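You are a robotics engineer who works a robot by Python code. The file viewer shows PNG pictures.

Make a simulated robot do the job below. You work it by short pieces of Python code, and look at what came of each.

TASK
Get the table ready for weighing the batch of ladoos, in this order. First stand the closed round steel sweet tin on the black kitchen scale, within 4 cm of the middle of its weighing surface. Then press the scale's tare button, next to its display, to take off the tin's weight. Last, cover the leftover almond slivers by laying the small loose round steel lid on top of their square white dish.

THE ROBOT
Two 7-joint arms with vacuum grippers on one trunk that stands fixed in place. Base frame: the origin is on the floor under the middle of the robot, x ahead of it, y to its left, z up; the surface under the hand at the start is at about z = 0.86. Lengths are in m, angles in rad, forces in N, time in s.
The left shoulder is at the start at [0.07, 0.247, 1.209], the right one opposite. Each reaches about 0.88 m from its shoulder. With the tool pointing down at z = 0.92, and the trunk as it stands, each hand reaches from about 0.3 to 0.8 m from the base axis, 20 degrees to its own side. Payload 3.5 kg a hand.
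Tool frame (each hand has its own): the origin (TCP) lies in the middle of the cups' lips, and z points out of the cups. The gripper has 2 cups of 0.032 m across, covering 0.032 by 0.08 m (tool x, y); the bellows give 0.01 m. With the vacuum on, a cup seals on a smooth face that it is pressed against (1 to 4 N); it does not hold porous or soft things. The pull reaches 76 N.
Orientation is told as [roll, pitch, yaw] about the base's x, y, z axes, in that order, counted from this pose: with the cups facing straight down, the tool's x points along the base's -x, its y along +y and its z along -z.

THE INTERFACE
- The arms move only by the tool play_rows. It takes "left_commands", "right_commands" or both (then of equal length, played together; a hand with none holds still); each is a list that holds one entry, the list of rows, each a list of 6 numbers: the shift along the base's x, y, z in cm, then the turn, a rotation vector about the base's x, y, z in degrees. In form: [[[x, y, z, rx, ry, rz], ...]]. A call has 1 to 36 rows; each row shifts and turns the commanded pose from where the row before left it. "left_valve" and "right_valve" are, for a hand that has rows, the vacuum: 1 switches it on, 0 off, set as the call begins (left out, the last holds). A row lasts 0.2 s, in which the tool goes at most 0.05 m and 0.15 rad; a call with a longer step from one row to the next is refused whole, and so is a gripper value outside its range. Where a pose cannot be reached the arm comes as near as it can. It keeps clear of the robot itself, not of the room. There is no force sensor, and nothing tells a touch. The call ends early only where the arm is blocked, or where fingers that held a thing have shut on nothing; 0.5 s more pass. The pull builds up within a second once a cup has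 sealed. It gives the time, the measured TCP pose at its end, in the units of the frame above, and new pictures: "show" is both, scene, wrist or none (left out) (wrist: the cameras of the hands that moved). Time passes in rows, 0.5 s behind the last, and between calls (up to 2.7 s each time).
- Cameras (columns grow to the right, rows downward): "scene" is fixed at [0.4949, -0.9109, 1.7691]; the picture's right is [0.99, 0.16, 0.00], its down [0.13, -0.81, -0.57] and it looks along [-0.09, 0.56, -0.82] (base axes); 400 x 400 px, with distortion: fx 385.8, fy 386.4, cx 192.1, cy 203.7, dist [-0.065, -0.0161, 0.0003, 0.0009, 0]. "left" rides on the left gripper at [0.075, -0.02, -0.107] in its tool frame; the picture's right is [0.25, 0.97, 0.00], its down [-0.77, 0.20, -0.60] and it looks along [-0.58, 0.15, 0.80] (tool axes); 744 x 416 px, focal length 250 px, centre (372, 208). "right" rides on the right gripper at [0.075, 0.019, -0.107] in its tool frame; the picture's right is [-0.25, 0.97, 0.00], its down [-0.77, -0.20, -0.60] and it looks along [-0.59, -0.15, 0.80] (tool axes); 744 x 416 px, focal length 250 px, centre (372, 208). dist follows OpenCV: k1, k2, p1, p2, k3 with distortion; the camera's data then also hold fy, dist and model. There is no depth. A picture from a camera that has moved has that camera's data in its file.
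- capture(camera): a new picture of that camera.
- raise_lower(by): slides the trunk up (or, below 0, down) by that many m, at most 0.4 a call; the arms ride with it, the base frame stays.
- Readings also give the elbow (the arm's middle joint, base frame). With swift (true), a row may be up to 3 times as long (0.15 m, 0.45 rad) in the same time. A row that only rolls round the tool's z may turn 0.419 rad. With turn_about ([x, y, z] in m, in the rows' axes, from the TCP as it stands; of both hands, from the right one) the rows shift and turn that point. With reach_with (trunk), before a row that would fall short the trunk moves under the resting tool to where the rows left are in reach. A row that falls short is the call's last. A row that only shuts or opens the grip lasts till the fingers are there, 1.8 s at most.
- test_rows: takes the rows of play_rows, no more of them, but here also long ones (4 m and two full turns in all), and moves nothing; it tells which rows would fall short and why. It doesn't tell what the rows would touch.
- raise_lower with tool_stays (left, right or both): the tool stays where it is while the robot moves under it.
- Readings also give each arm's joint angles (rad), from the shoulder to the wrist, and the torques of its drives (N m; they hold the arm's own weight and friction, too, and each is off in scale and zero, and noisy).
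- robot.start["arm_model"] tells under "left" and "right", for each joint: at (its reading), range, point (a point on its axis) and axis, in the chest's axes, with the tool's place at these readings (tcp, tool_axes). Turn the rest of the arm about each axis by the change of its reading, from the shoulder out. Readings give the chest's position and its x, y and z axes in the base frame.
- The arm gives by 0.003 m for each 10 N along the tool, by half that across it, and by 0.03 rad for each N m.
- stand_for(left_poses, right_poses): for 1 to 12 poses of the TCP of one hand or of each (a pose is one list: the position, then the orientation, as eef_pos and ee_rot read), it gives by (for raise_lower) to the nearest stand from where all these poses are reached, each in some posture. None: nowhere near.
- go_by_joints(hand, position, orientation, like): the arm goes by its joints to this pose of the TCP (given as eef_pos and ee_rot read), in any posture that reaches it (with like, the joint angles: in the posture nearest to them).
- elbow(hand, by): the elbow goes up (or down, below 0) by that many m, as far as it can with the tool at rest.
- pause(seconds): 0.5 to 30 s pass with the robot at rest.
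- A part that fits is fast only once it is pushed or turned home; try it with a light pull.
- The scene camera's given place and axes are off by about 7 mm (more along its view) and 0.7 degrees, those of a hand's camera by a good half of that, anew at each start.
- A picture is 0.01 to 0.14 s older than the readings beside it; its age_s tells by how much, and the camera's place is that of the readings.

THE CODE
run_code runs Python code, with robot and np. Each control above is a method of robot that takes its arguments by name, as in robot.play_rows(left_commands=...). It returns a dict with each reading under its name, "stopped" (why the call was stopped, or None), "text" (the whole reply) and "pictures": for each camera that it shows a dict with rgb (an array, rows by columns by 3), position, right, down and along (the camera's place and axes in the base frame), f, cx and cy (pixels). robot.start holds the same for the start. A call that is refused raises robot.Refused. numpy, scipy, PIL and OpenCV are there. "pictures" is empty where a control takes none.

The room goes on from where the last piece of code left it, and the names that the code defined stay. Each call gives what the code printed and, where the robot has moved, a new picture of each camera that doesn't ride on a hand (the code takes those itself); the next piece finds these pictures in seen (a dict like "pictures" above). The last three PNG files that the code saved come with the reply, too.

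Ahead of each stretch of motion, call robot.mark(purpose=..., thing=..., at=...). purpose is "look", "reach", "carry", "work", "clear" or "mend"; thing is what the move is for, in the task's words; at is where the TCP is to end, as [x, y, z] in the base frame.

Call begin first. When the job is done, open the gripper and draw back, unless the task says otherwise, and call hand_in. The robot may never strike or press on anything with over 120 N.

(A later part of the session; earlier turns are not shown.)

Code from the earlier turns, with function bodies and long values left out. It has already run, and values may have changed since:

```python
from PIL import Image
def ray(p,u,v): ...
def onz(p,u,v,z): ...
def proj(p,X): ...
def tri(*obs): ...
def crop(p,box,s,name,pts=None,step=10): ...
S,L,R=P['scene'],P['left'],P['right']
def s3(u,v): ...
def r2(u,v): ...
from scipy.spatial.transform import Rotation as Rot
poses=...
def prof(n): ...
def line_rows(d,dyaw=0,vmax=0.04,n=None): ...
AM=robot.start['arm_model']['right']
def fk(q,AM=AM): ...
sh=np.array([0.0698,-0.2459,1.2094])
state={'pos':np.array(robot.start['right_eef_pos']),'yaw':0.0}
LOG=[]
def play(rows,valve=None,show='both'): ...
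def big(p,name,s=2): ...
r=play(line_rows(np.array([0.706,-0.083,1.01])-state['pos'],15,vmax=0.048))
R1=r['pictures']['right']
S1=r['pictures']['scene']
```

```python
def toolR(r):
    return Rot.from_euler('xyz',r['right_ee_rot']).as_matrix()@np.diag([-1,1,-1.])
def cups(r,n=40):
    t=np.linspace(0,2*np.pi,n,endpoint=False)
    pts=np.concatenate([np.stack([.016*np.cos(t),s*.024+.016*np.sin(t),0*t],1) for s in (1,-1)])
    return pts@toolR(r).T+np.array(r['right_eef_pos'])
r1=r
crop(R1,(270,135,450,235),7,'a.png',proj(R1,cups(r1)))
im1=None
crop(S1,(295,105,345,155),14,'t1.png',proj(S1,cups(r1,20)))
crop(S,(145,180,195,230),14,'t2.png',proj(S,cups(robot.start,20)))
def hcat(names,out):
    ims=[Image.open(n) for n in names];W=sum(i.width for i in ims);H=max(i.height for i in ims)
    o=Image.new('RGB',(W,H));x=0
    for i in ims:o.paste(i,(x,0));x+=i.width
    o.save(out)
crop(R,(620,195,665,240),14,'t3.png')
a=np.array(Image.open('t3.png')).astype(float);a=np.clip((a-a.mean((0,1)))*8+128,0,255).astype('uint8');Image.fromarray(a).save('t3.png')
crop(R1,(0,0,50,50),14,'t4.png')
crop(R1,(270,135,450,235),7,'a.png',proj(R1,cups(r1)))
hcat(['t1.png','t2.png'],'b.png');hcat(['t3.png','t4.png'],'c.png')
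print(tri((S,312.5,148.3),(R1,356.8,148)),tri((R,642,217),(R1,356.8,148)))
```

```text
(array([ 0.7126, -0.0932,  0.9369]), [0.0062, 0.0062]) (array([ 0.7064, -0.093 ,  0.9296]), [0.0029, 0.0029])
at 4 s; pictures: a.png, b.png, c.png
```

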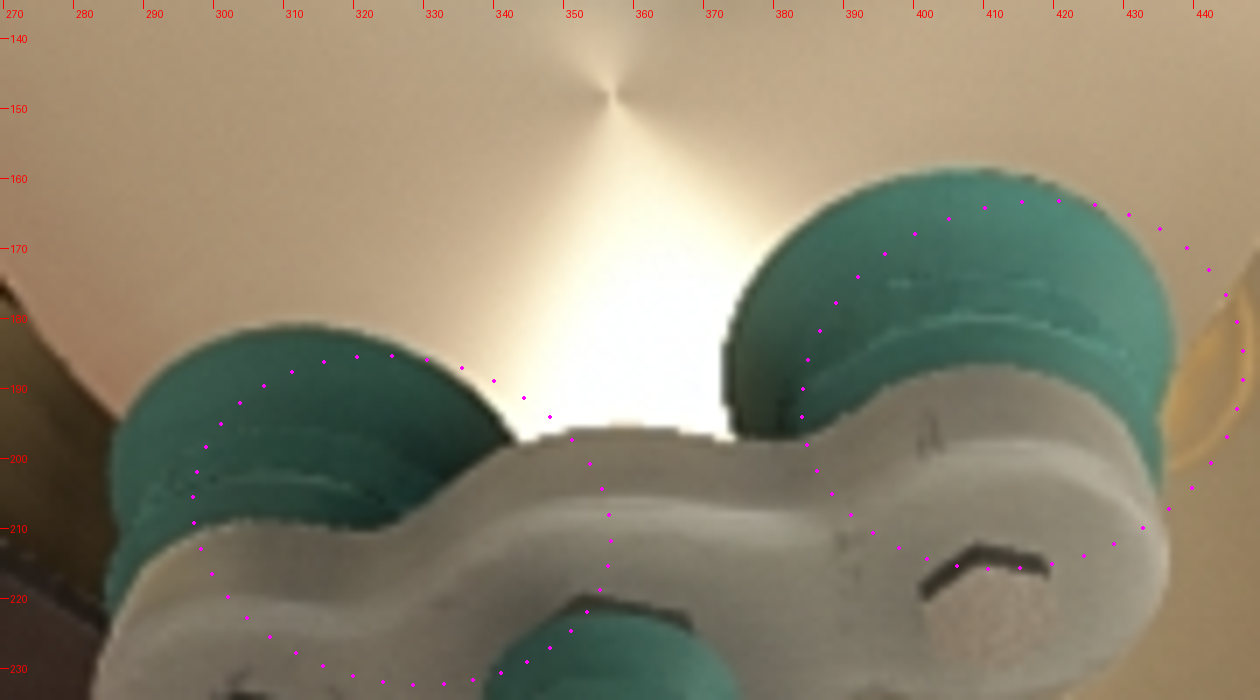

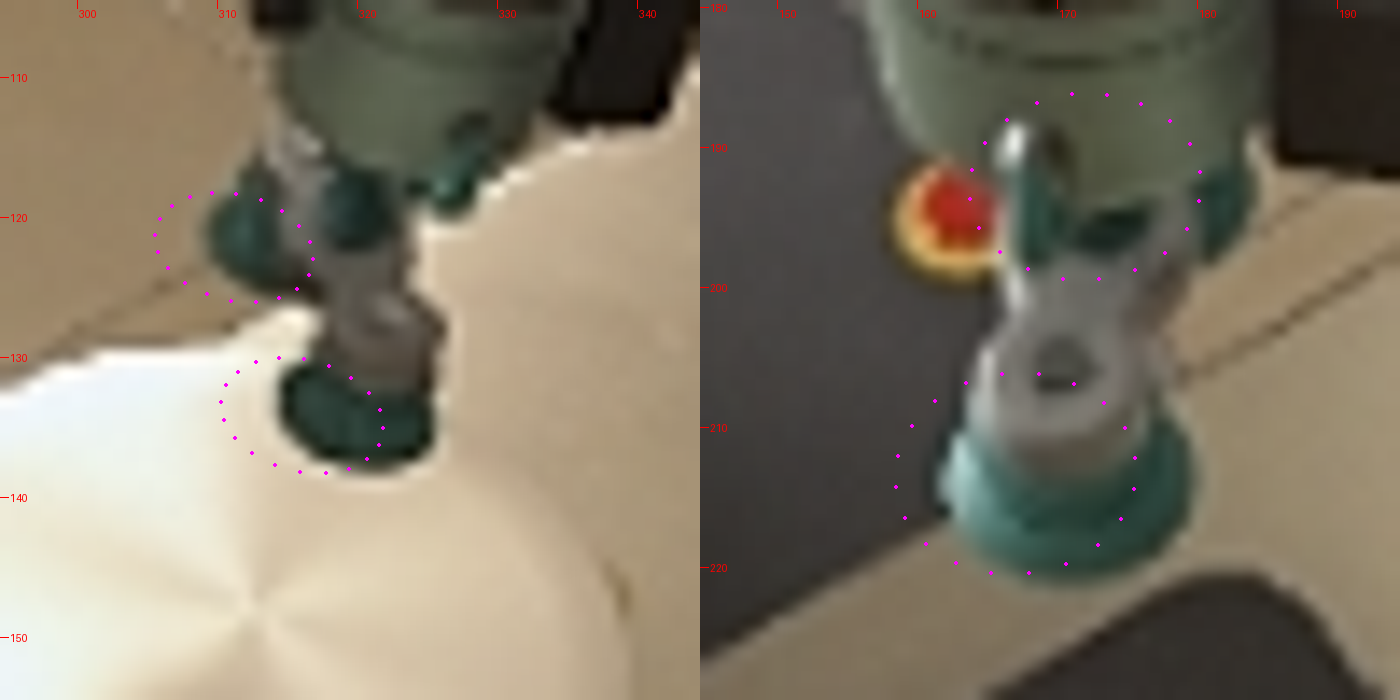

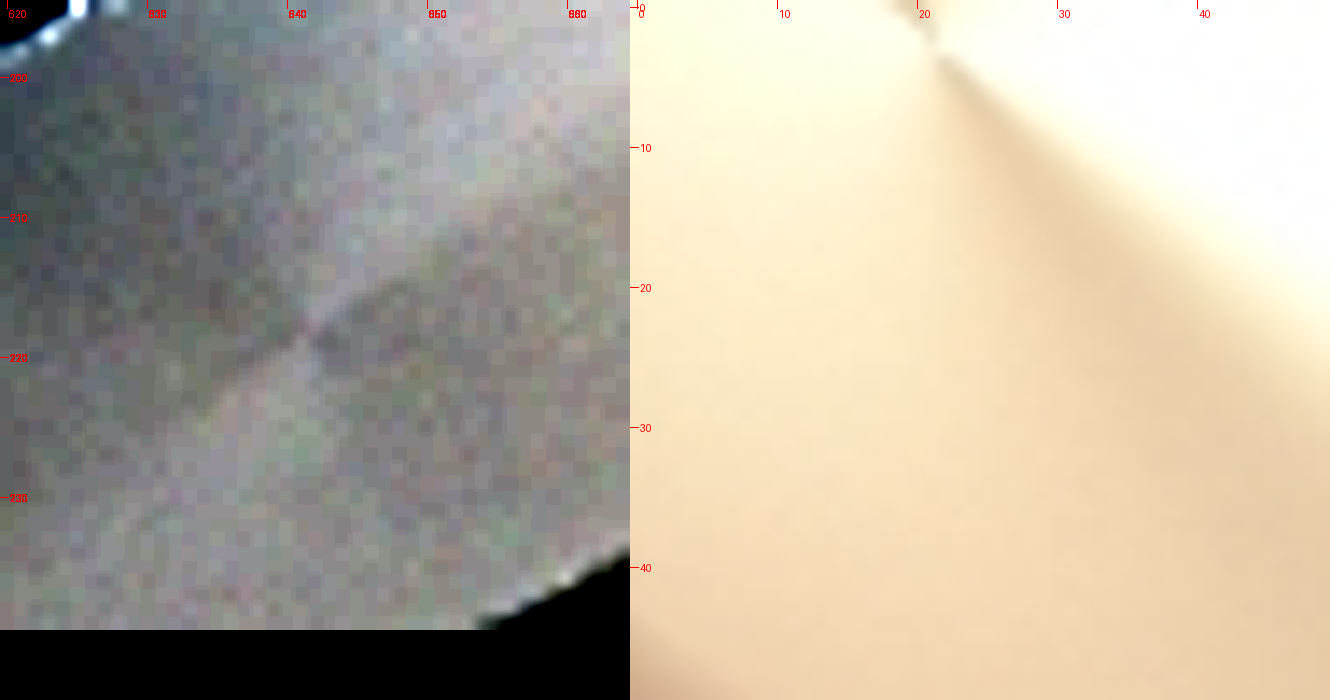

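```python
from scipy.optimize import least_squares
from scipy.ndimage import map_coordinates
def corr(p,x):
    q=dict(p);B=np.stack([p['right'],p['down'],p['along']],1)
    U,_,Vt=np.linalg.svd(B);B=U@Vt
    q['position']=np.array(p['position'])+B@x[:3];B2=B@Rot.from_rotvec(x[3:6]).as_matrix()
    q['right'],q['down'],q['along']=B2.T;return q
# cup outline
def radial_edges(ch,c,angs,r0,r1_,sign):
    out=[]
    for a in np.radians(angs):
        rr=np.arange(r0,r1_,.1);u=c[0]+rr*np.cos(a);v=c[1]+rr*np.sin(a)
        g=np.gradient(map_coordinates(ch,[v,u],order=3))*sign;k=np.argmax(g);out.append((u[k],v[k]))
    return np.array(out)
ch=R1['rgb'][...,0].astype(float)
cupP=radial_edges(ch,(405,185),np.arange(175,361,12),20,38,1)
cupM=radial_edges(ch,(315,205),np.arange(205,335,12),18,36,1)
views={'S':('s',S),'R':('r',R),'R1':('r',R1)}
obs={'tin':[('S',312.5,148.0),('R',641.6,218.2),('R1',357,148.2)],
'lid':[('S',277.2,220),('R',494.7,192.5),('R1',21.2,3.0)],
'd1':[('S',174.8,236.7),('R',428.3,42.3)],
'd2':[('S',155.6,249),('R',389.9,13)],
'd3':[('S',169.8,230.2),('R',440.4,22.3)],
'logo':[('S',203.2,290.6),('R',351.5,134.8)],
'tcorner':[('S',344.7,109.3),('R',734,218),('R1',571.5,221.5)],
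'stove':[('S',328,181),('R',561,243),('R1',222,186)],
}
known=[('S',cups(robot.start,40)[40:].mean(0),170.8,213.9),('S',cups(r1,40)[40:].mean(0),320.0,134.0),('S',cups(r1,40)[:40].mean(0),315.0,122.0)]
circ=[('R1',cupP,cups(r1)[:40].mean(0)),('R1',cupM,cups(r1)[40:].mean(0))]
sig={'stove':1.5,'tcorner':1.0}
def BA(same=[('d1','d2','d3','logo')],verbose=True):
    names=list(obs);rv=[v for v in views if views[v][0]=='r']
    X0=np.concatenate([tri(*[(views[v][1],a,b) for v,a,b in obs[n]])[0] for n in names])
    n0=12+6*len(rv)
    def cams(x):
        return {v:corr(p,x[:6]) if k=='s' else corr(p,x[6:12]+x[12+6*rv.index(v):18+6*rv.index(v)]) for v,(k,p) in views.items()}
    def res(x):
        C=cams(x);o=[x[:6]/[.005,.005,.009,.009,.009,.009],x[6:12]/[.0035,.0035,.005,.006,.006,.006],x[12:n0]/np.tile([.0005]*3+[.0018]*3,len(rv))]
        X=dict(zip(names,x[n0:].reshape(-1,3)))
        for n in names:
            for v,a,b in obs[n]: o.append((proj(C[v],X[n])[0]-[a,b])/sig.get(n,.5))
        for v,Xk,a,b in known:o.append((proj(C[v],Xk)[0]-[a,b])/.6)
        Cc=corr(R1,x[6:12]);nz=toolR(r1)[:,2]
        for v,pts,c in circ:
            for a,b in pts:
                oo,d=ray(Cc,a,b);Y=oo+d*((c-oo)@nz)/(d@nz);o.append([(np.linalg.norm(Y-c)-.016)/.001])
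        for g in same:
            for n in g[1:]:o.append([(X[n][2]-X[g[0]][2])/.0005])
        return np.concatenate(o)
    s=least_squares(res,np.concatenate([np.zeros(n0),X0]),x_scale=.001)
    sd=np.sqrt(np.diag(np.linalg.inv(s.jac.T@s.jac)));C=cams(s.x);X=dict(zip(names,s.x[n0:].reshape(-1,3)))
    if verbose:
        print('cost',s.cost,'scene',s.x[:6].round(4),'wrist',s.x[6:12].round(4))
        for i,n in enumerate(names):print(n,X[n].round(4),sd[n0+3*i:n0+3*i+3].round(4),[(proj(C[v],X[n])[0]-[a,b]).round(1).tolist() for v,a,b in obs[n]])
    return s.x,C,X
xb,C,X=BA()
def circle(c,rad,n=60):
    t=np.linspace(0,2*np.pi,n,endpoint=False);return np.array(c)+np.stack([rad*np.cos(t),rad*np.sin(t),0*t],1)
zt=X['tin'][2]
print([np.linalg.norm(onz(C['R1'],u,v,zt)-X['tin']).round(4) for u,v in [(254,120),(459,125),(356,24.5)]])
for v,box,s,n in [('S',(270,120,350,195),10,'a.png'),('R',(560,150,710,260),7,'b.png')]:
    crop(C[v],box,s,n,proj(C[v],np.concatenate([circle(X['tin'],.078),circle([*X['tin'][:2],.86],.077)])))
```

```text
cost 4.910660670424831 scene [-0.0032  0.0001  0.004   0.0015 -0.0056  0.0023] wrist [ 0.005   0.0015  0.0011 -0.0039  0.0041  0.0025]
tin [ 0.7094 -0.088   0.9347] [0.001  0.0008 0.0018] [[0.2, -0.1], [-0.0, 0.1], [0.0, -0.1]]
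lid [ 0.6221 -0.3243  0.8886] [0.0013 0.0012 0.0015] [[0.0, -0.2], [-0.2, 0.0], [0.0, -0.0]]
d1 [ 0.3583 -0.4134  0.8768] [0.0012 0.0016 0.0035] [[0.2, 0.2], [0.0, -0.1]]
d2 [ 0.3153 -0.4565  0.8767] [0.0013 0.0015 0.0036] [[0.1, -0.2], [-0.1, 0.0]]
d3 [ 0.3408 -0.3958  0.8768] [0.0012 0.0018 0.0036] [[0.0, 0.1], [0.0, -0.0]]
logo [ 0.4535 -0.5503  0.8768] [0.0016 0.0013 0.0035] [[-0.3, 0.0], [0.1, 0.2]]
tcorner [0.8447 0.1908 0.8613] [0.005  0.0066 0.006 ] [[0.2, -0.2], [0.2, -0.2], [-0.2, 0.0]]
stove [ 0.7482 -0.2086  0.9291] [0.0018 0.0017 0.0024] [[-0.9, 1.9], [0.9, 0.4], [0.0, 0.2]]
[np.float64(0.0765), np.float64(0.0771), np.float64(0.077)]
at 4 s; pictures: a.png, b.png
```

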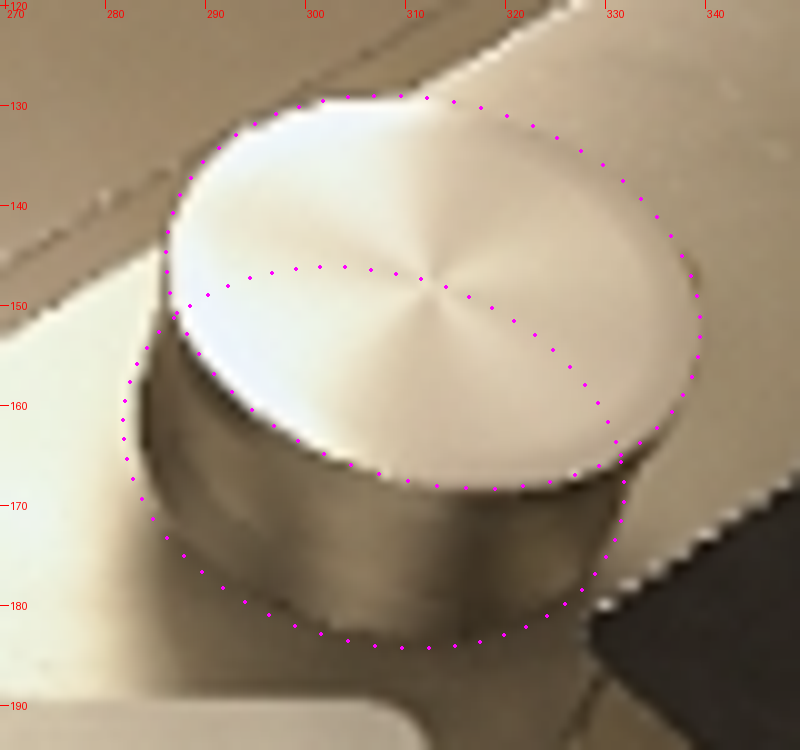

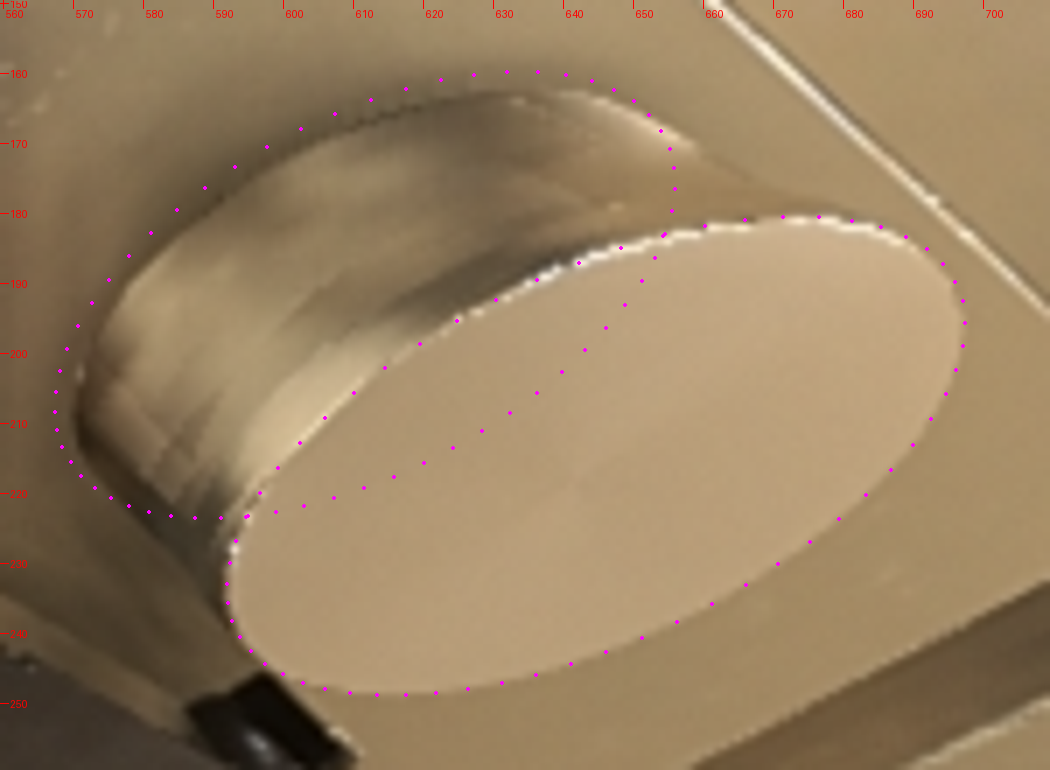

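```python
robot.mark(purpose='reach',thing='closed round steel sweet tin',at=[0.708,-0.088,0.930])
r=play(line_rows(np.array([0.709,-0.088,0.930])-state['pos'],0,n=7),valve=1)
r2_=r;R2=r['pictures']['right'];big(R2,'a.png');crop(r['pictures']['scene'],(260,90,370,200),8,'b.png')
```

```text
time: 6.1
right_eef_pos: [0.7074, -0.0875, 0.9344]
right_ee_rot: [-0.002, 0.0, 0.263]
right_joint angles: [1.796, -0.262, -0.138, 0.724, -0.38, -1.038, 0.295]
right_joint torques: [-26.97, -1.5, 1.26, 18.76, 0.16, 0.18, -0.12]
right_elbow: [0.4121, -0.158, 1.2573]
right joints allow a turn about the tool's z of: [3.84, -3.84]
trunk travel left (down, up): [-0.705, 0.135]
chest position: [-0.0017, 0.0002, 1.2092]
chest axes: [[1.0, 0.0001, 0.0011], [-0.0001, 1.0, -0.0006], [-0.0011, 0.0006, 1.0]]
cmd {'pos': array([ 0.709, -0.088,  0.93 ]), 'yaw': np.float64(15.0)} stopped None
at 6 s; pictures: scene, a.png, b.png
```

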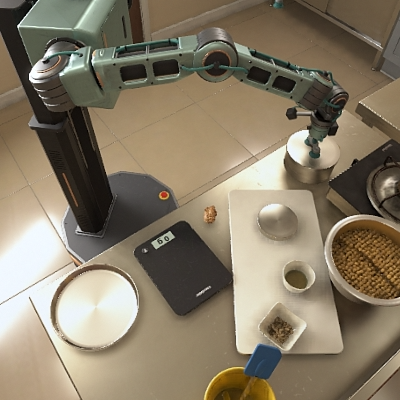

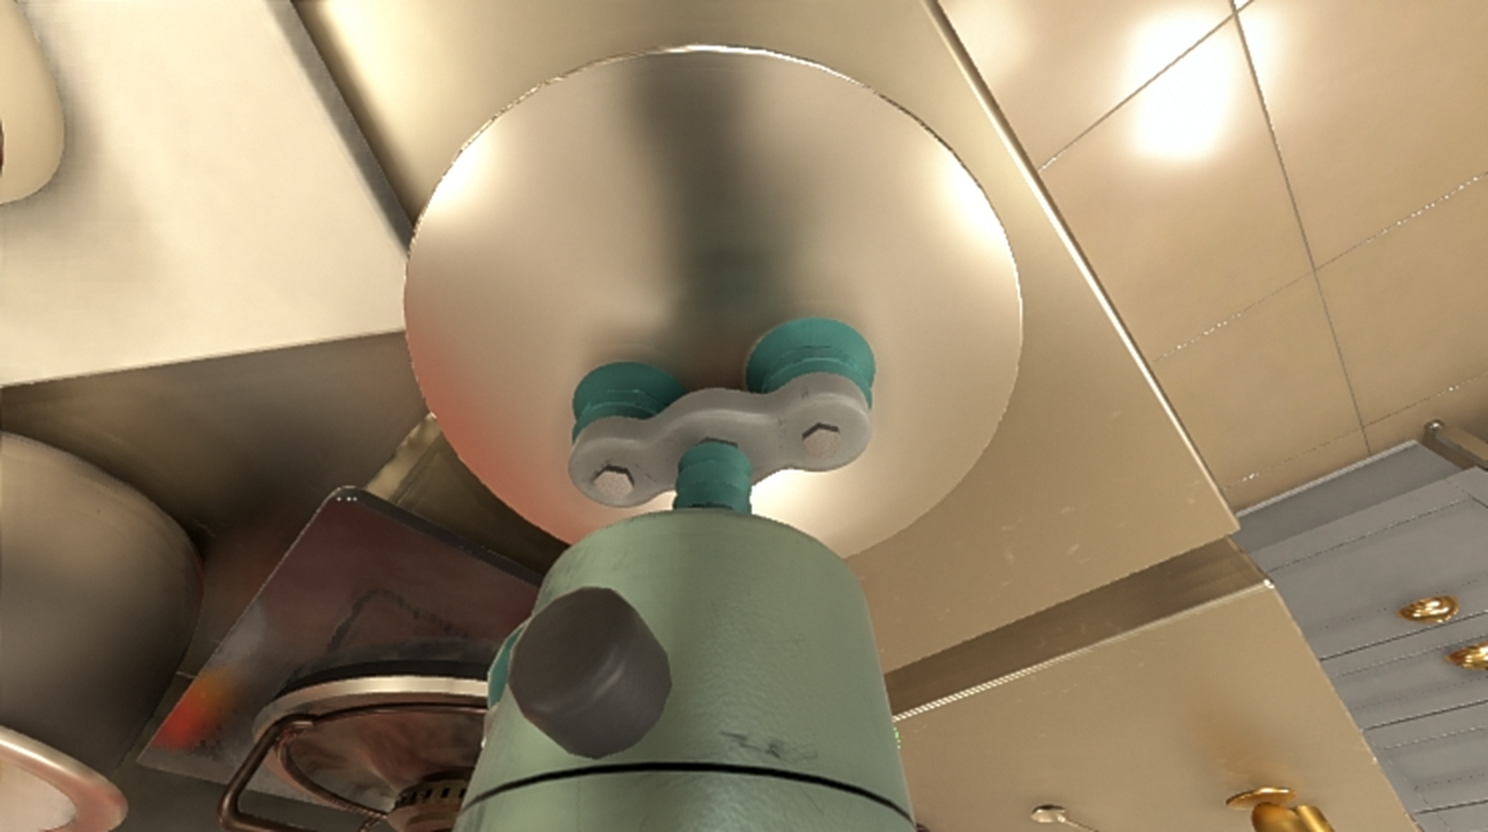

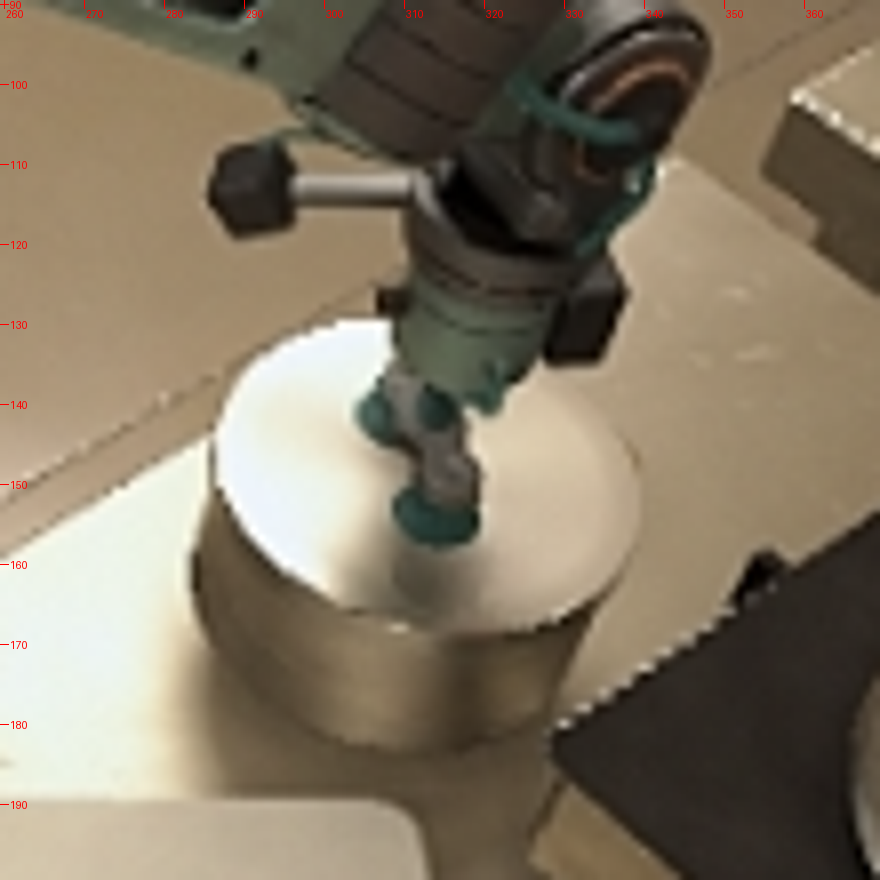

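```python
robot.mark(purpose='carry',thing='closed round steel sweet tin',at=[0.408,-0.505,0.952])
r=play(line_rows([-0.015,-0.005,0.08],0,n=6))
r3=r;R3=r['pictures']['right'];big(R3,'a.png');crop(r['pictures']['scene'],(260,80,370,200),8,'b.png')
zs=0.877
cs=np.array([onz(C['S'],*c,zs) for c in [(130.5,250),(184,217.5),(234.5,279),(179,317)]]);print(cs.round(3),cs.mean(0),'btn',onz(C['S'],144.3,249.8,zs))
print([onz(C['R'],*c,zs).round(3) for c in [(477,38),(299,118),(388,167)]])
```

```text
time: 7.6
right_eef_pos: [0.6928, -0.0927, 1.0108]
right_ee_rot: [-0.004, 0.002, 0.263]
right_joint angles: [2.007, -0.265, -0.112, 0.909, -0.429, -1.052, 0.312]
right_joint torques: [-22.29, -2.5, 2.36, 15.74, 0.02, 0.04, -0.14]
right_elbow: [0.3959, -0.1556, 1.3251]
right joints allow a turn about the tool's z of: [4.189, -4.014]
trunk travel left (down, up): [-0.705, 0.135]
chest position: [0.0002, 0.0007, 1.2093]
chest axes: [[1.0, 0.0, -0.0002], [0.0, 1.0, -0.0002], [0.0002, 0.0002, 1.0]]
cmd {'pos': array([ 0.694, -0.093,  1.01 ]), 'yaw': np.float64(15.0)} stopped None
[[ 0.251 -0.471  0.877]
 [ 0.371 -0.35   0.877]
 [ 0.526 -0.508  0.877]
 [ 0.408 -0.624  0.877]] [ 0.38921088 -0.48804746  0.877     ] btn [ 0.2868144  -0.46421983  0.877     ]
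[array([ 0.37 , -0.351,  0.877]), array([ 0.406, -0.622,  0.877]), array([ 0.526, -0.505,  0.877])]
at 8 s; pictures: scene, a.png, b.png
```

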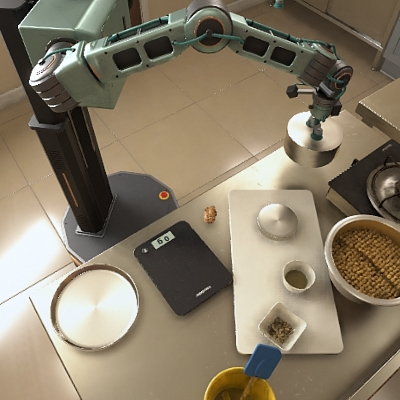

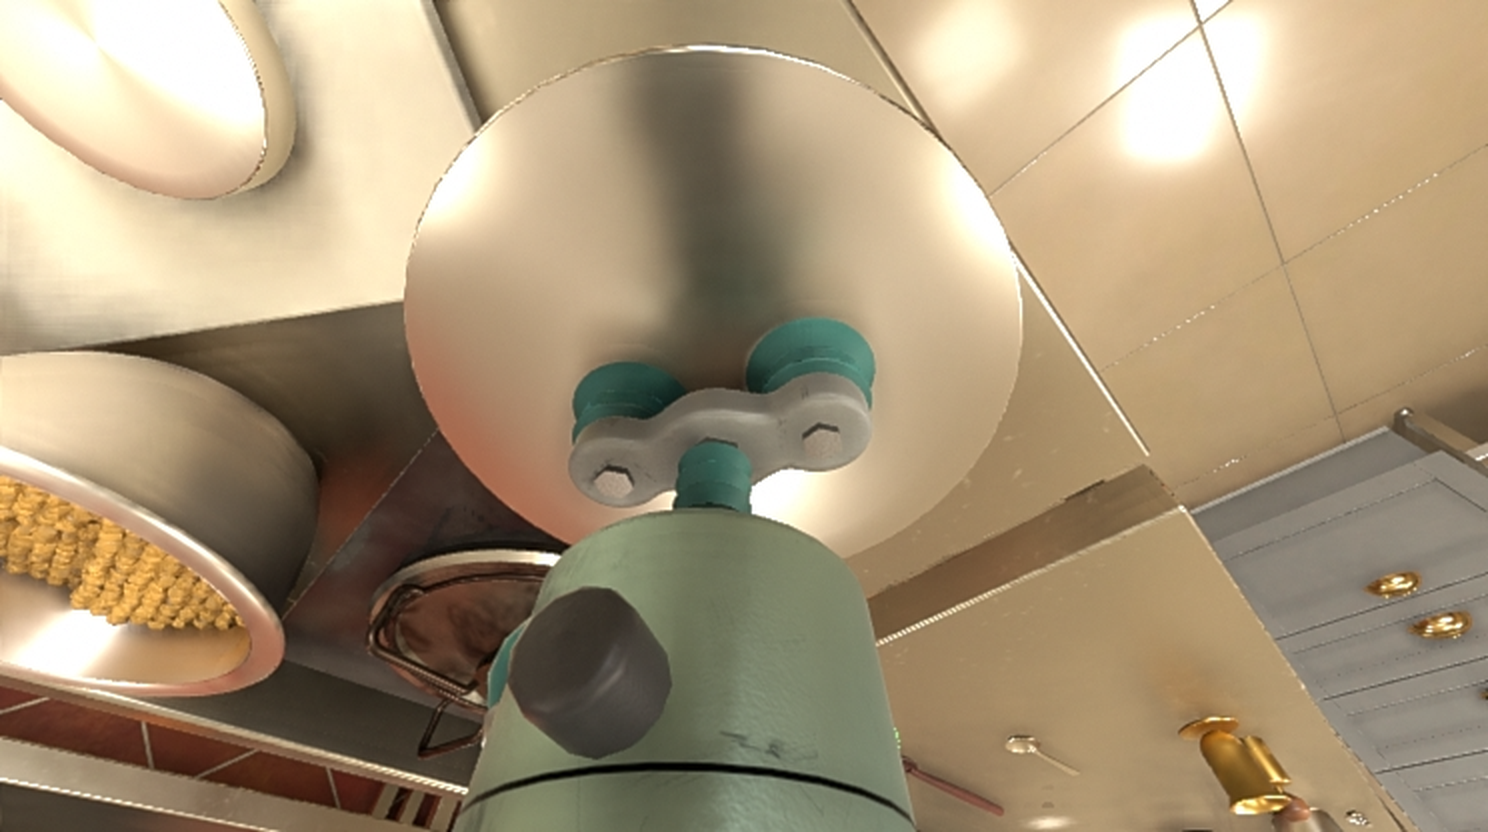

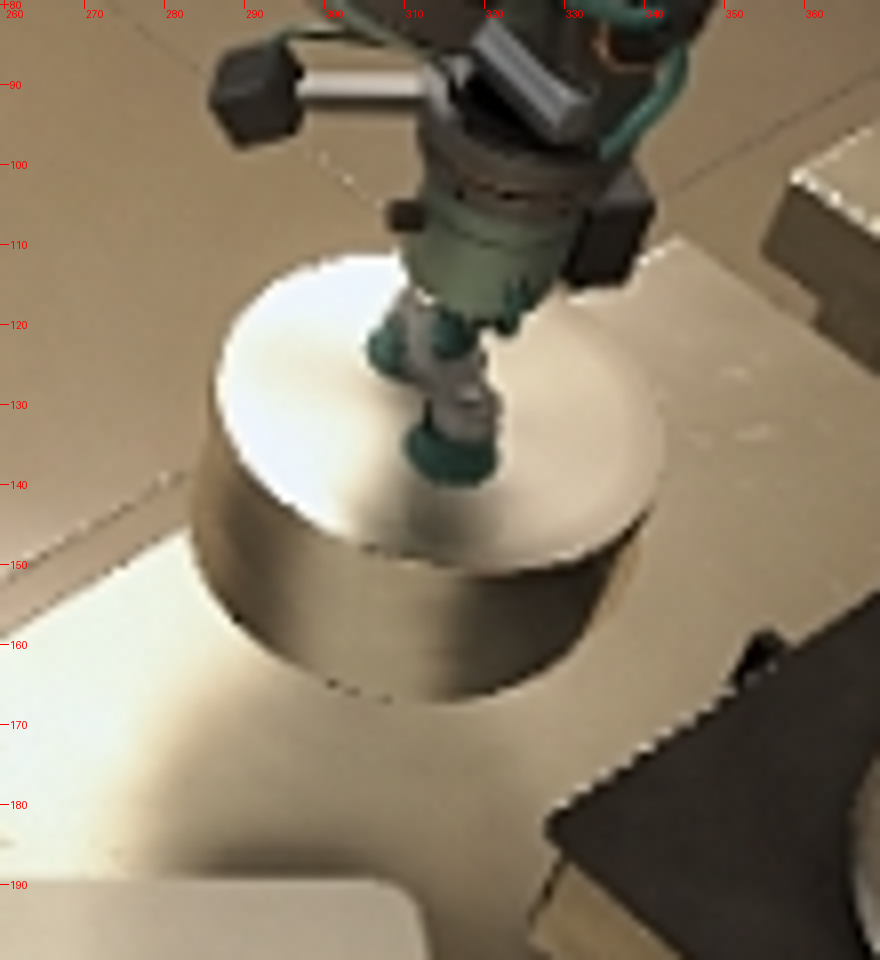

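```python
def bez_rows(ctrl,dyaw=0,vmax=0.045,n=None,yawspan=(0,1)):
    # smooth path from the commanded pose through Bezier control points
    from math import comb
    Pn=np.array([state['pos']]+[np.array(c,float) for c in ctrl]);m=len(Pn)-1
    t=np.linspace(0,1,400);cv=sum(comb(m,i)*(t**i*(1-t)**(m-i))[:,None]*Pn[i] for i in range(m+1))
    s=np.concatenate([[0],np.cumsum(np.linalg.norm(np.diff(cv,axis=0),axis=1))]);Ln=s[-1]
    if n is None:n=max(3,int(np.ceil(Ln*1.571/vmax)),int(np.ceil(abs(dyaw)*1.571/7.5/(yawspan[1]-yawspan[0]))))
    f=prof(n);W=np.stack([np.interp(f*Ln,s,cv[:,k]) for k in range(3)],1)
    y=np.clip((f-yawspan[0])/(yawspan[1]-yawspan[0]),0,1)*dyaw
    return [[*(100*d),0,0,a] for d,a in zip(np.diff(W,axis=0),np.diff(y))],W
def test(rows): print(robot.test_rows(right_commands=[[list(map(float,r)) for r in rows]])['text'])
rows,W=bez_rows([[0.56,-0.25,1.02],[0.402,-0.502,1.03],[0.402,-0.502,0.98]],30)
print(len(rows),W[::2].round(3));test(rows)
robot.mark(purpose='carry',thing='closed round steel sweet tin',at=[0.402,-0.502,0.951])
r=play(rows);r4=r;R4=r['pictures']['right'];S4=r['pictures']['scene'];big(R4,'a.png');big(S4,'b.png',3)
```

```text
18 [[ 0.694 -0.093  1.01 ]
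 [ 0.684 -0.105  1.011]
 [ 0.656 -0.139  1.013]
 [ 0.614 -0.193  1.015]
 [ 0.564 -0.261  1.018]
 [ 0.513 -0.334  1.018]
 [ 0.466 -0.403  1.015]
 [ 0.429 -0.46   1.007]
 [ 0.406 -0.495  0.993]
 [ 0.402 -0.502  0.98 ]]
every row is in reach
time: 11.8
right_eef_pos: [0.4023, -0.5015, 0.9794]
right_ee_rot: [0.0, 0.002, 0.786]
right_joint angles: [2.316, 0.134, -0.841, 2.011, -0.552, -0.38, -1.278]
right_joint torques: [-8.7, 6.99, 7.81, 7.57, -0.06, 0.0, -0.13]
right_elbow: [0.3402, -0.3195, 1.4358]
right joints allow a turn about the tool's z of: [4.538, -1.745]
trunk travel left (down, up): [-0.705, 0.135]
chest position: [0.0001, 0.0008, 1.2097]
chest axes: [[1.0, 0.0, -0.0001], [0.0, 1.0, -0.0003], [0.0001, 0.0003, 1.0]]
cmd {'pos': array([ 0.402, -0.502,  0.98 ]), 'yaw': np.float64(45.0)} stopped None
at 12 s; pictures: scene, a.png, b.png
```

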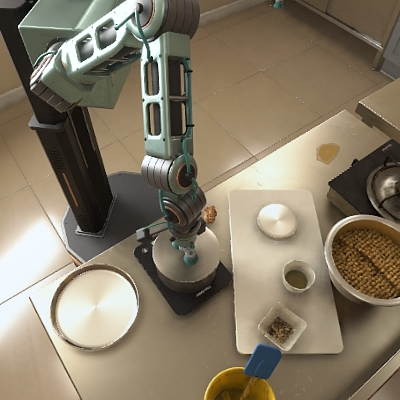

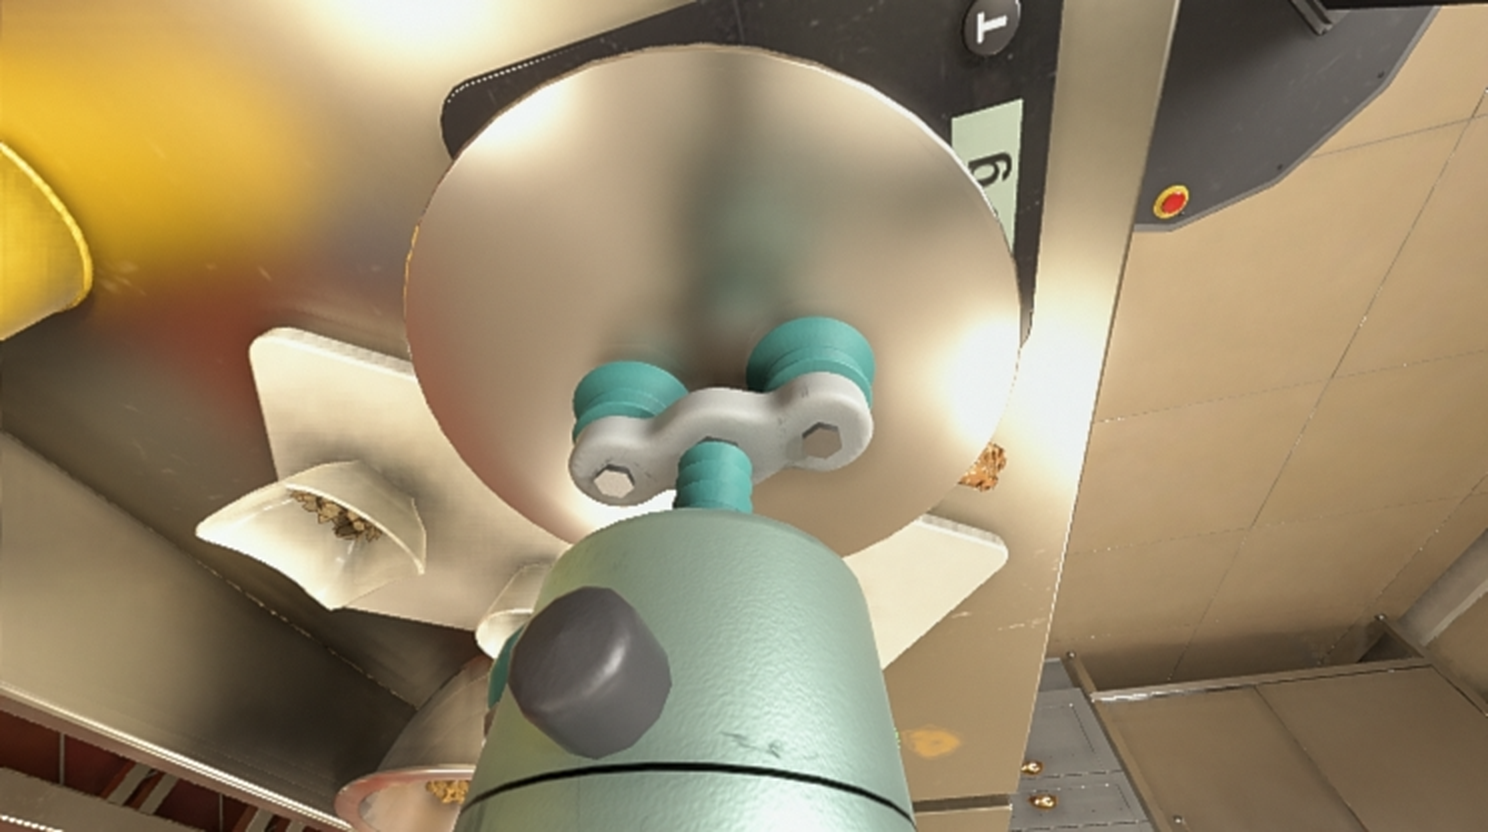

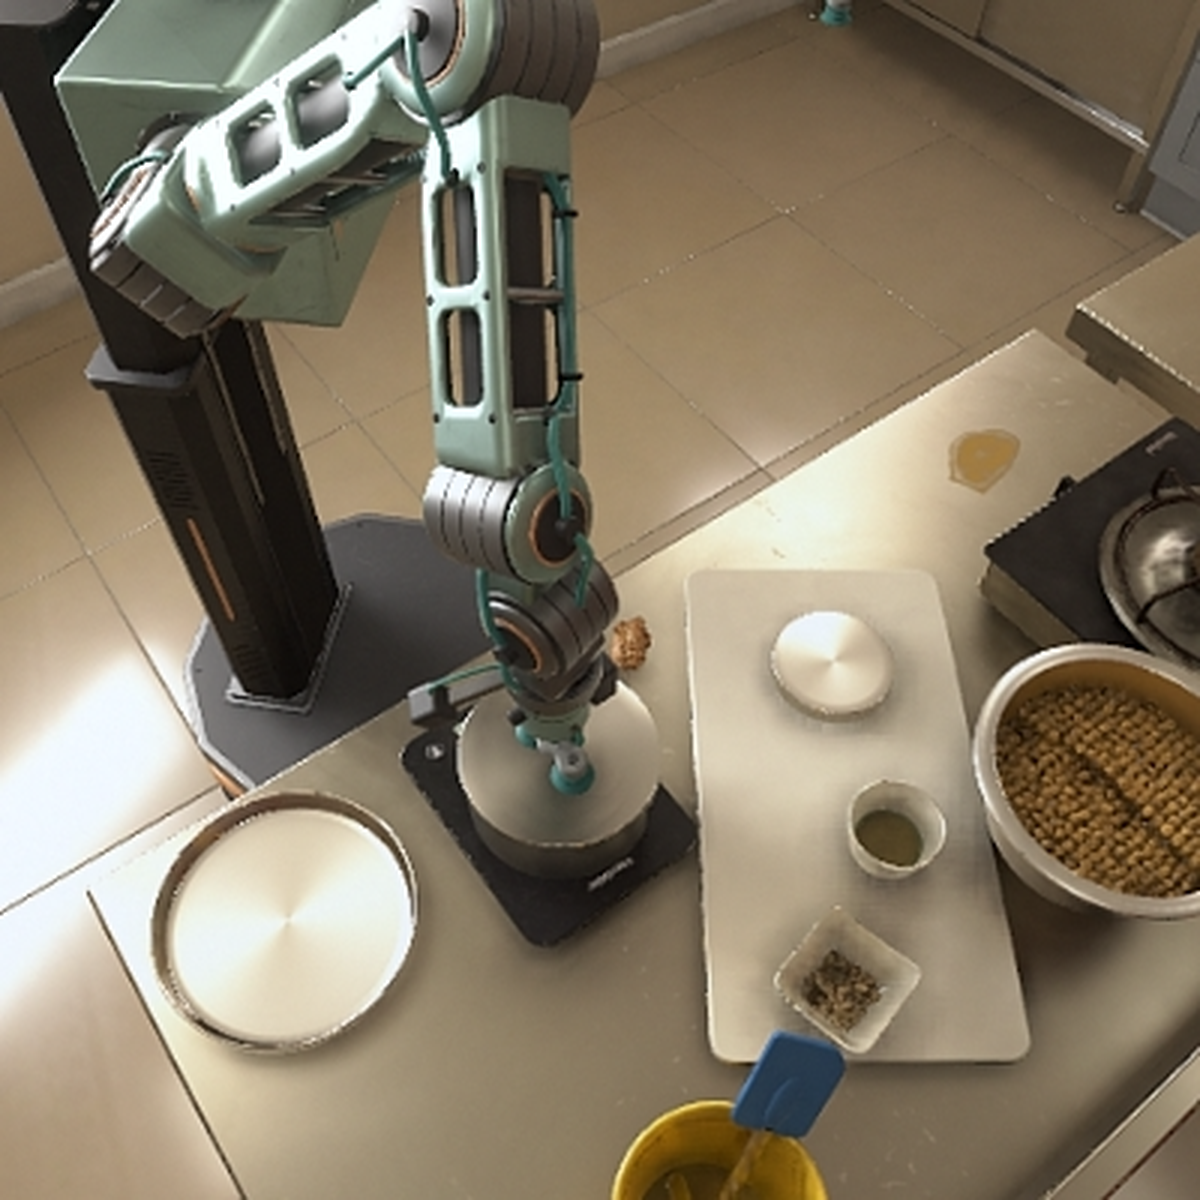

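```python
crop(R4,(455,0,545,80),11,'a.png')
crop(R4,(85,210,230,320),8,'b.png')
crop(R3,(30,0,80,50),12,'t1.png');crop(R4,(570,85,602,117),18,'t2.png');crop(S4,(152,184,176,208),22,'t3.png');hcat(['t1.png','t2.png','t3.png'],'c.png')
```

```text
at 12 s; pictures: t2.png, t3.png, c.png
```

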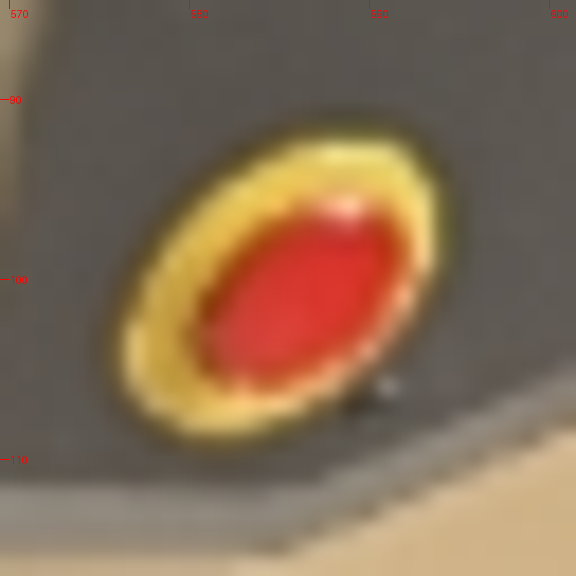

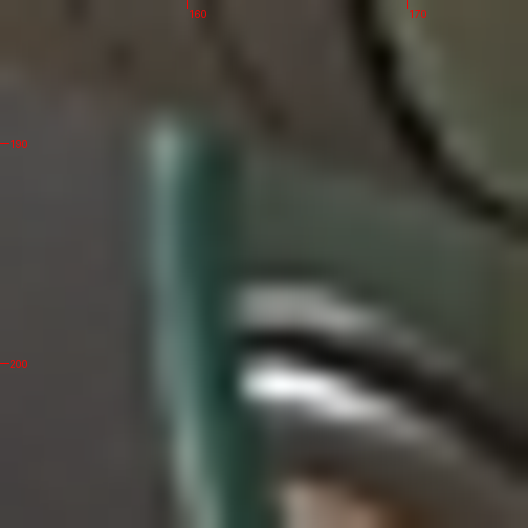

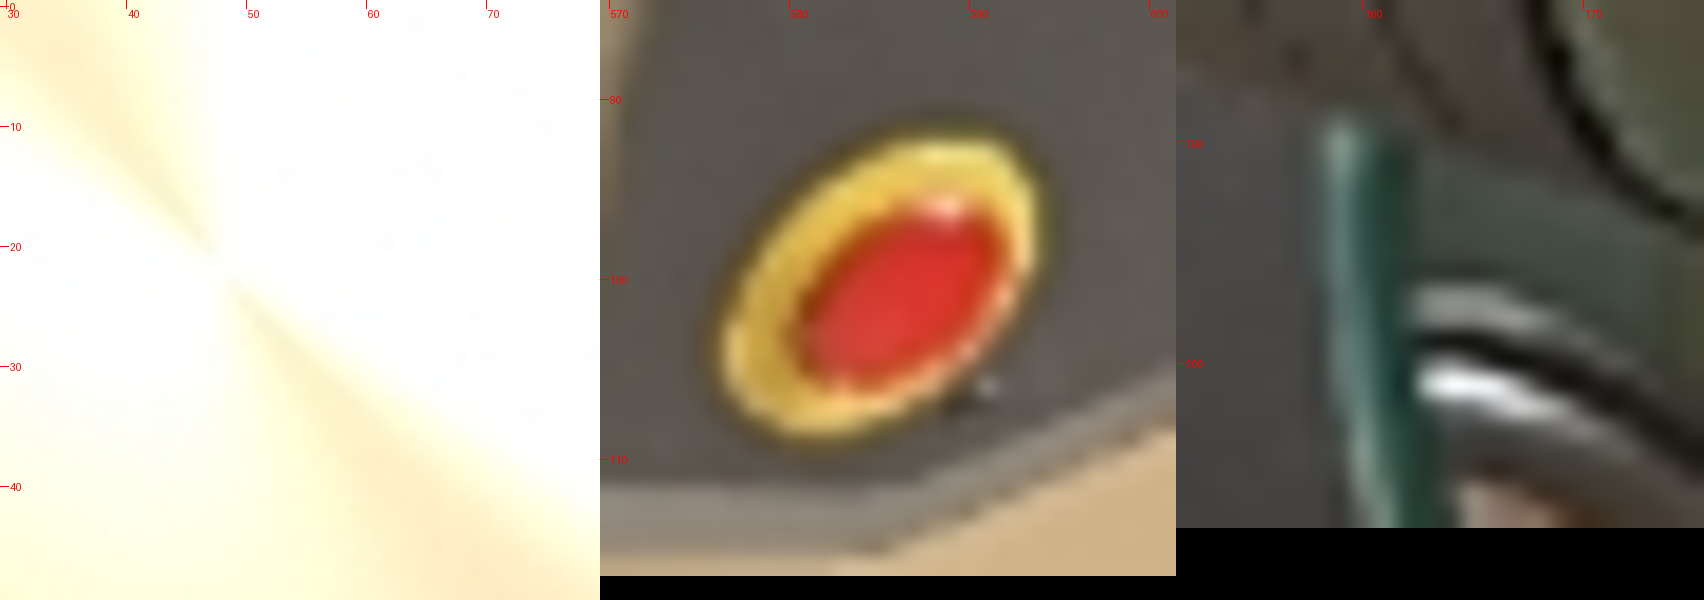

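View /workdir/runs/start0/a.png

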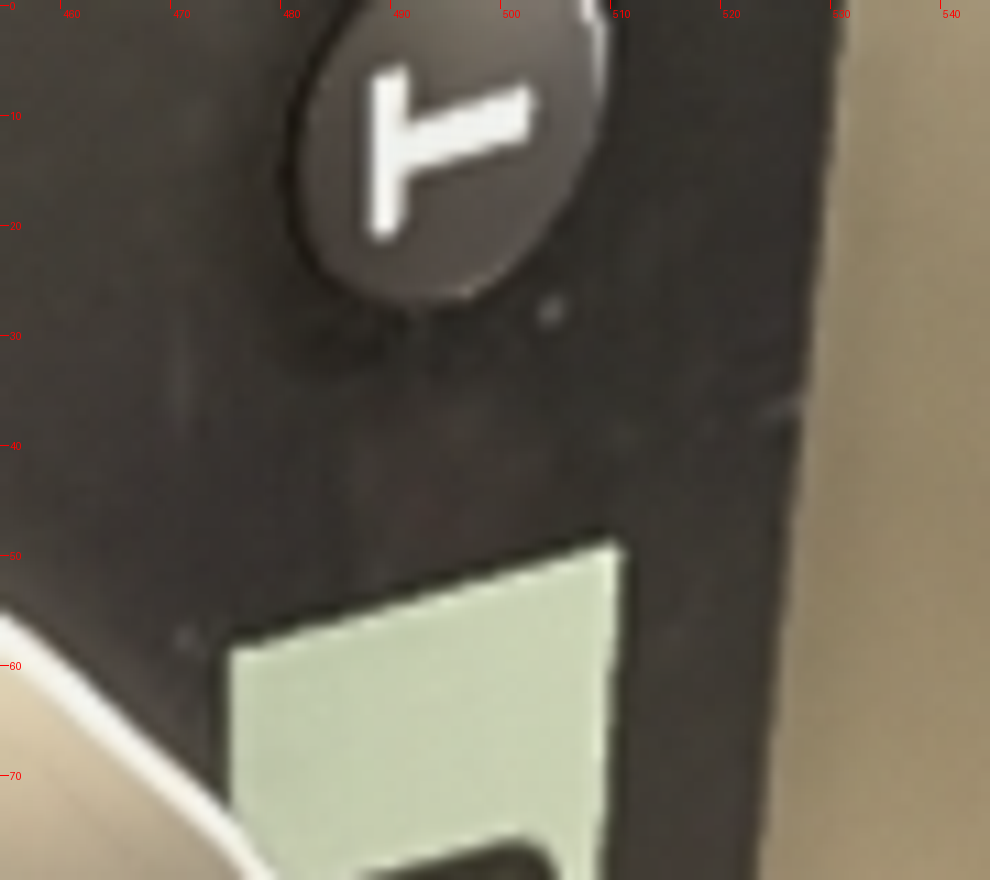

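View /workdir/runs/start0/b.png

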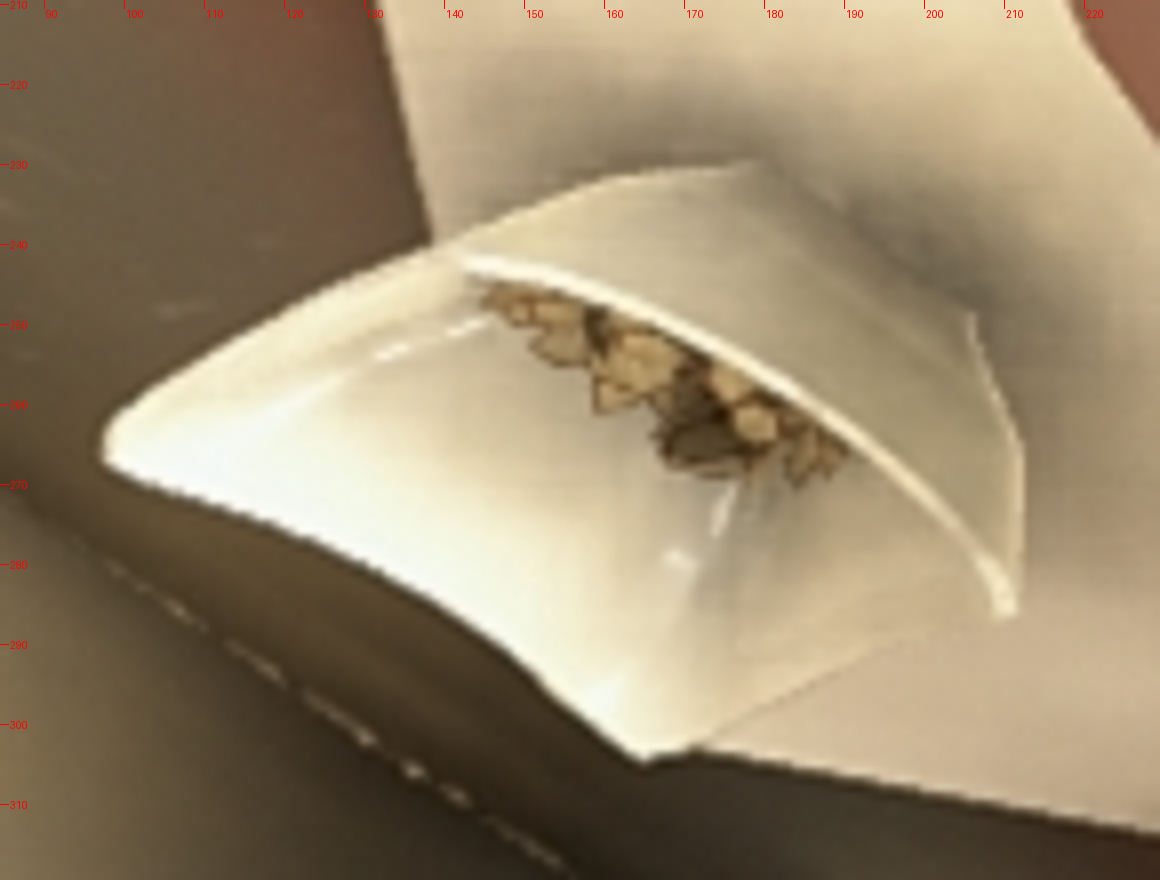

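```python
views.update({'R3':('r',R3),'R4':('r',R4)})
obs['lid'].append(('R3',48,21.8))
obs['d2'].append(('R4',475.2,58.8))
obs['d4']=[('S',150.2,242.2),('R4',511.3,48.6)]
obs['btn']=[('S',144.3,249.8),('R4',495.7,11.5)]
obs['estop']=[('S',163.4,195.0),('R4',585.2,100.5)]
obs['A']=[('S',257.9,326),('R4',141.5,241.3)];obs['B']=[('S',278,301.9),('R4',210,286)]
obs['C']=[('S',305.8,324),('R4',165,304.3)];obs['D']=[('S',286,349.8),('R4',98.5,266)]
sig.update(A=1.2,B=1.2,C=1.2,D=1.2)
known.append(('S',cups(r4,40)[40:].mean(0),190.4,258.6))
same=[('d1','d2','d3','d4','logo')]
xb,C,X=BA(same)
print(np.mean([X[k] for k in 'ABCD'],0),np.linalg.norm(X['A']-X['C']),np.linalg.norm(X['B']-X['D']))
# table edge height
for z in (.855,.86,.865):
    pts=[onz(C['R4'],587.5,0,z),onz(C['R4'],566,115,z),onz(C['R4'],522,330,z),onz(C['S'],120,242.6,z),onz(C['S'],240,171.5,z),onz(C['R'],640,131,z),onz(C['R1'],571.5,221.5,z),onz(C['R1'],428,0,z)]
    print(z,[round((p[0]-p[1])/2**.5,4) for p in pts])
crop(C['R3'],(0,0,170,115),7,'a.png',proj(C['R3'],np.concatenate([circle(X['lid'],.052),circle([*X['lid'][:2],.872],.055)])))
crop(C['R'],(450,150,540,225),10,'b.png',proj(C['R'],np.concatenate([circle(X['lid'],.052),circle([*X['lid'][:2],.872],.055)])))
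```

```text
cost 9.25087816391707 scene [-0.0047 -0.0002  0.0063  0.0011 -0.0031  0.0001] wrist [ 0.005   0.0013  0.0008 -0.0061  0.0054  0.0015]
tin [ 0.7095 -0.0876  0.9357] [0.001  0.0007 0.0017] [[0.2, -0.2], [-0.1, 0.1], [0.0, -0.1]]
lid [ 0.6231 -0.3237  0.8889] [0.001  0.0011 0.0013] [[0.2, -0.2], [-0.2, -0.0], [0.0, 0.0], [-0.0, -0.1]]
d1 [ 0.3592 -0.4134  0.8768] [0.001  0.0014 0.0027] [[0.0, 0.2], [0.1, -0.0]]
d2 [ 0.3164 -0.4567  0.8768] [0.0009 0.0012 0.0027] [[-0.1, -0.1], [-0.1, 0.2], [0.1, -0.0]]
d3 [ 0.3418 -0.3958  0.8769] [0.001  0.0016 0.0028] [[-0.1, 0.1], [0.1, 0.0]]
logo [ 0.4547 -0.55    0.8769] [0.0011 0.0011 0.0027] [[-0.3, 0.2], [0.2, 0.1]]
tcorner [0.8445 0.191  0.8626] [0.0049 0.0064 0.0057] [[0.1, -0.4], [0.1, -0.3], [-0.2, 0.1]]
stove [ 0.7486 -0.208   0.9299] [0.0018 0.0016 0.0023] [[-0.8, 1.8], [0.9, 0.2], [0.0, 0.2]]
d4 [ 0.2987 -0.4392  0.8768] [0.0011 0.0015 0.0028] [[0.2, -0.1], [-0.0, -0.0]]
btn [ 0.2907 -0.4662  0.8813] [0.0023 0.0036 0.0101] [[0.5, 0.1], [0.1, -0.1]]
estop [0.1745 0.1354 0.2801] [0.0093 0.0324 0.0417] [[-0.0, -0.0], [-0.0, 0.0]]
A [ 0.5855 -0.6327  0.9211] [0.0026 0.0015 0.0024] [[-1.0, 1.2], [0.3, 0.6]]
B [ 0.629  -0.567   0.9191] [0.003  0.0014 0.0026] [[-0.1, 0.2], [0.1, 0.1]]
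C [ 0.6932 -0.6071  0.9193] [0.003  0.0015 0.0026] [[0.3, -0.5], [-0.2, -0.3]]
D [ 0.6511 -0.671   0.9187] [0.0027 0.0016 0.0024] [[-0.0, 0.0], [0.0, 0.0]]
[ 0.63970565 -0.61941149  0.91957603] 0.110660800148778 0.1063411832896494
0.855 [np.float64(0.4617), np.float64(0.4595), np.float64(0.4559), np.float64(0.464), np.float64(0.4621), np.float64(0.462), np.float64(0.4607), np.float64(0.4593)]
0.86 [np.float64(0.465), np.float64(0.4628), np.float64(0.4593), np.float64(0.4669), np.float64(0.465), np.float64(0.4632), np.float64(0.4614), np.float64(0.4601)]
0.865 [np.float64(0.4682), np.float64(0.4662), np.float64(0.4627), np.float64(0.4697), np.float64(0.4678), np.float64(0.4644), np.float64(0.4622), np.float64(0.4609)]
at 12 s; pictures: a.png, b.png
```

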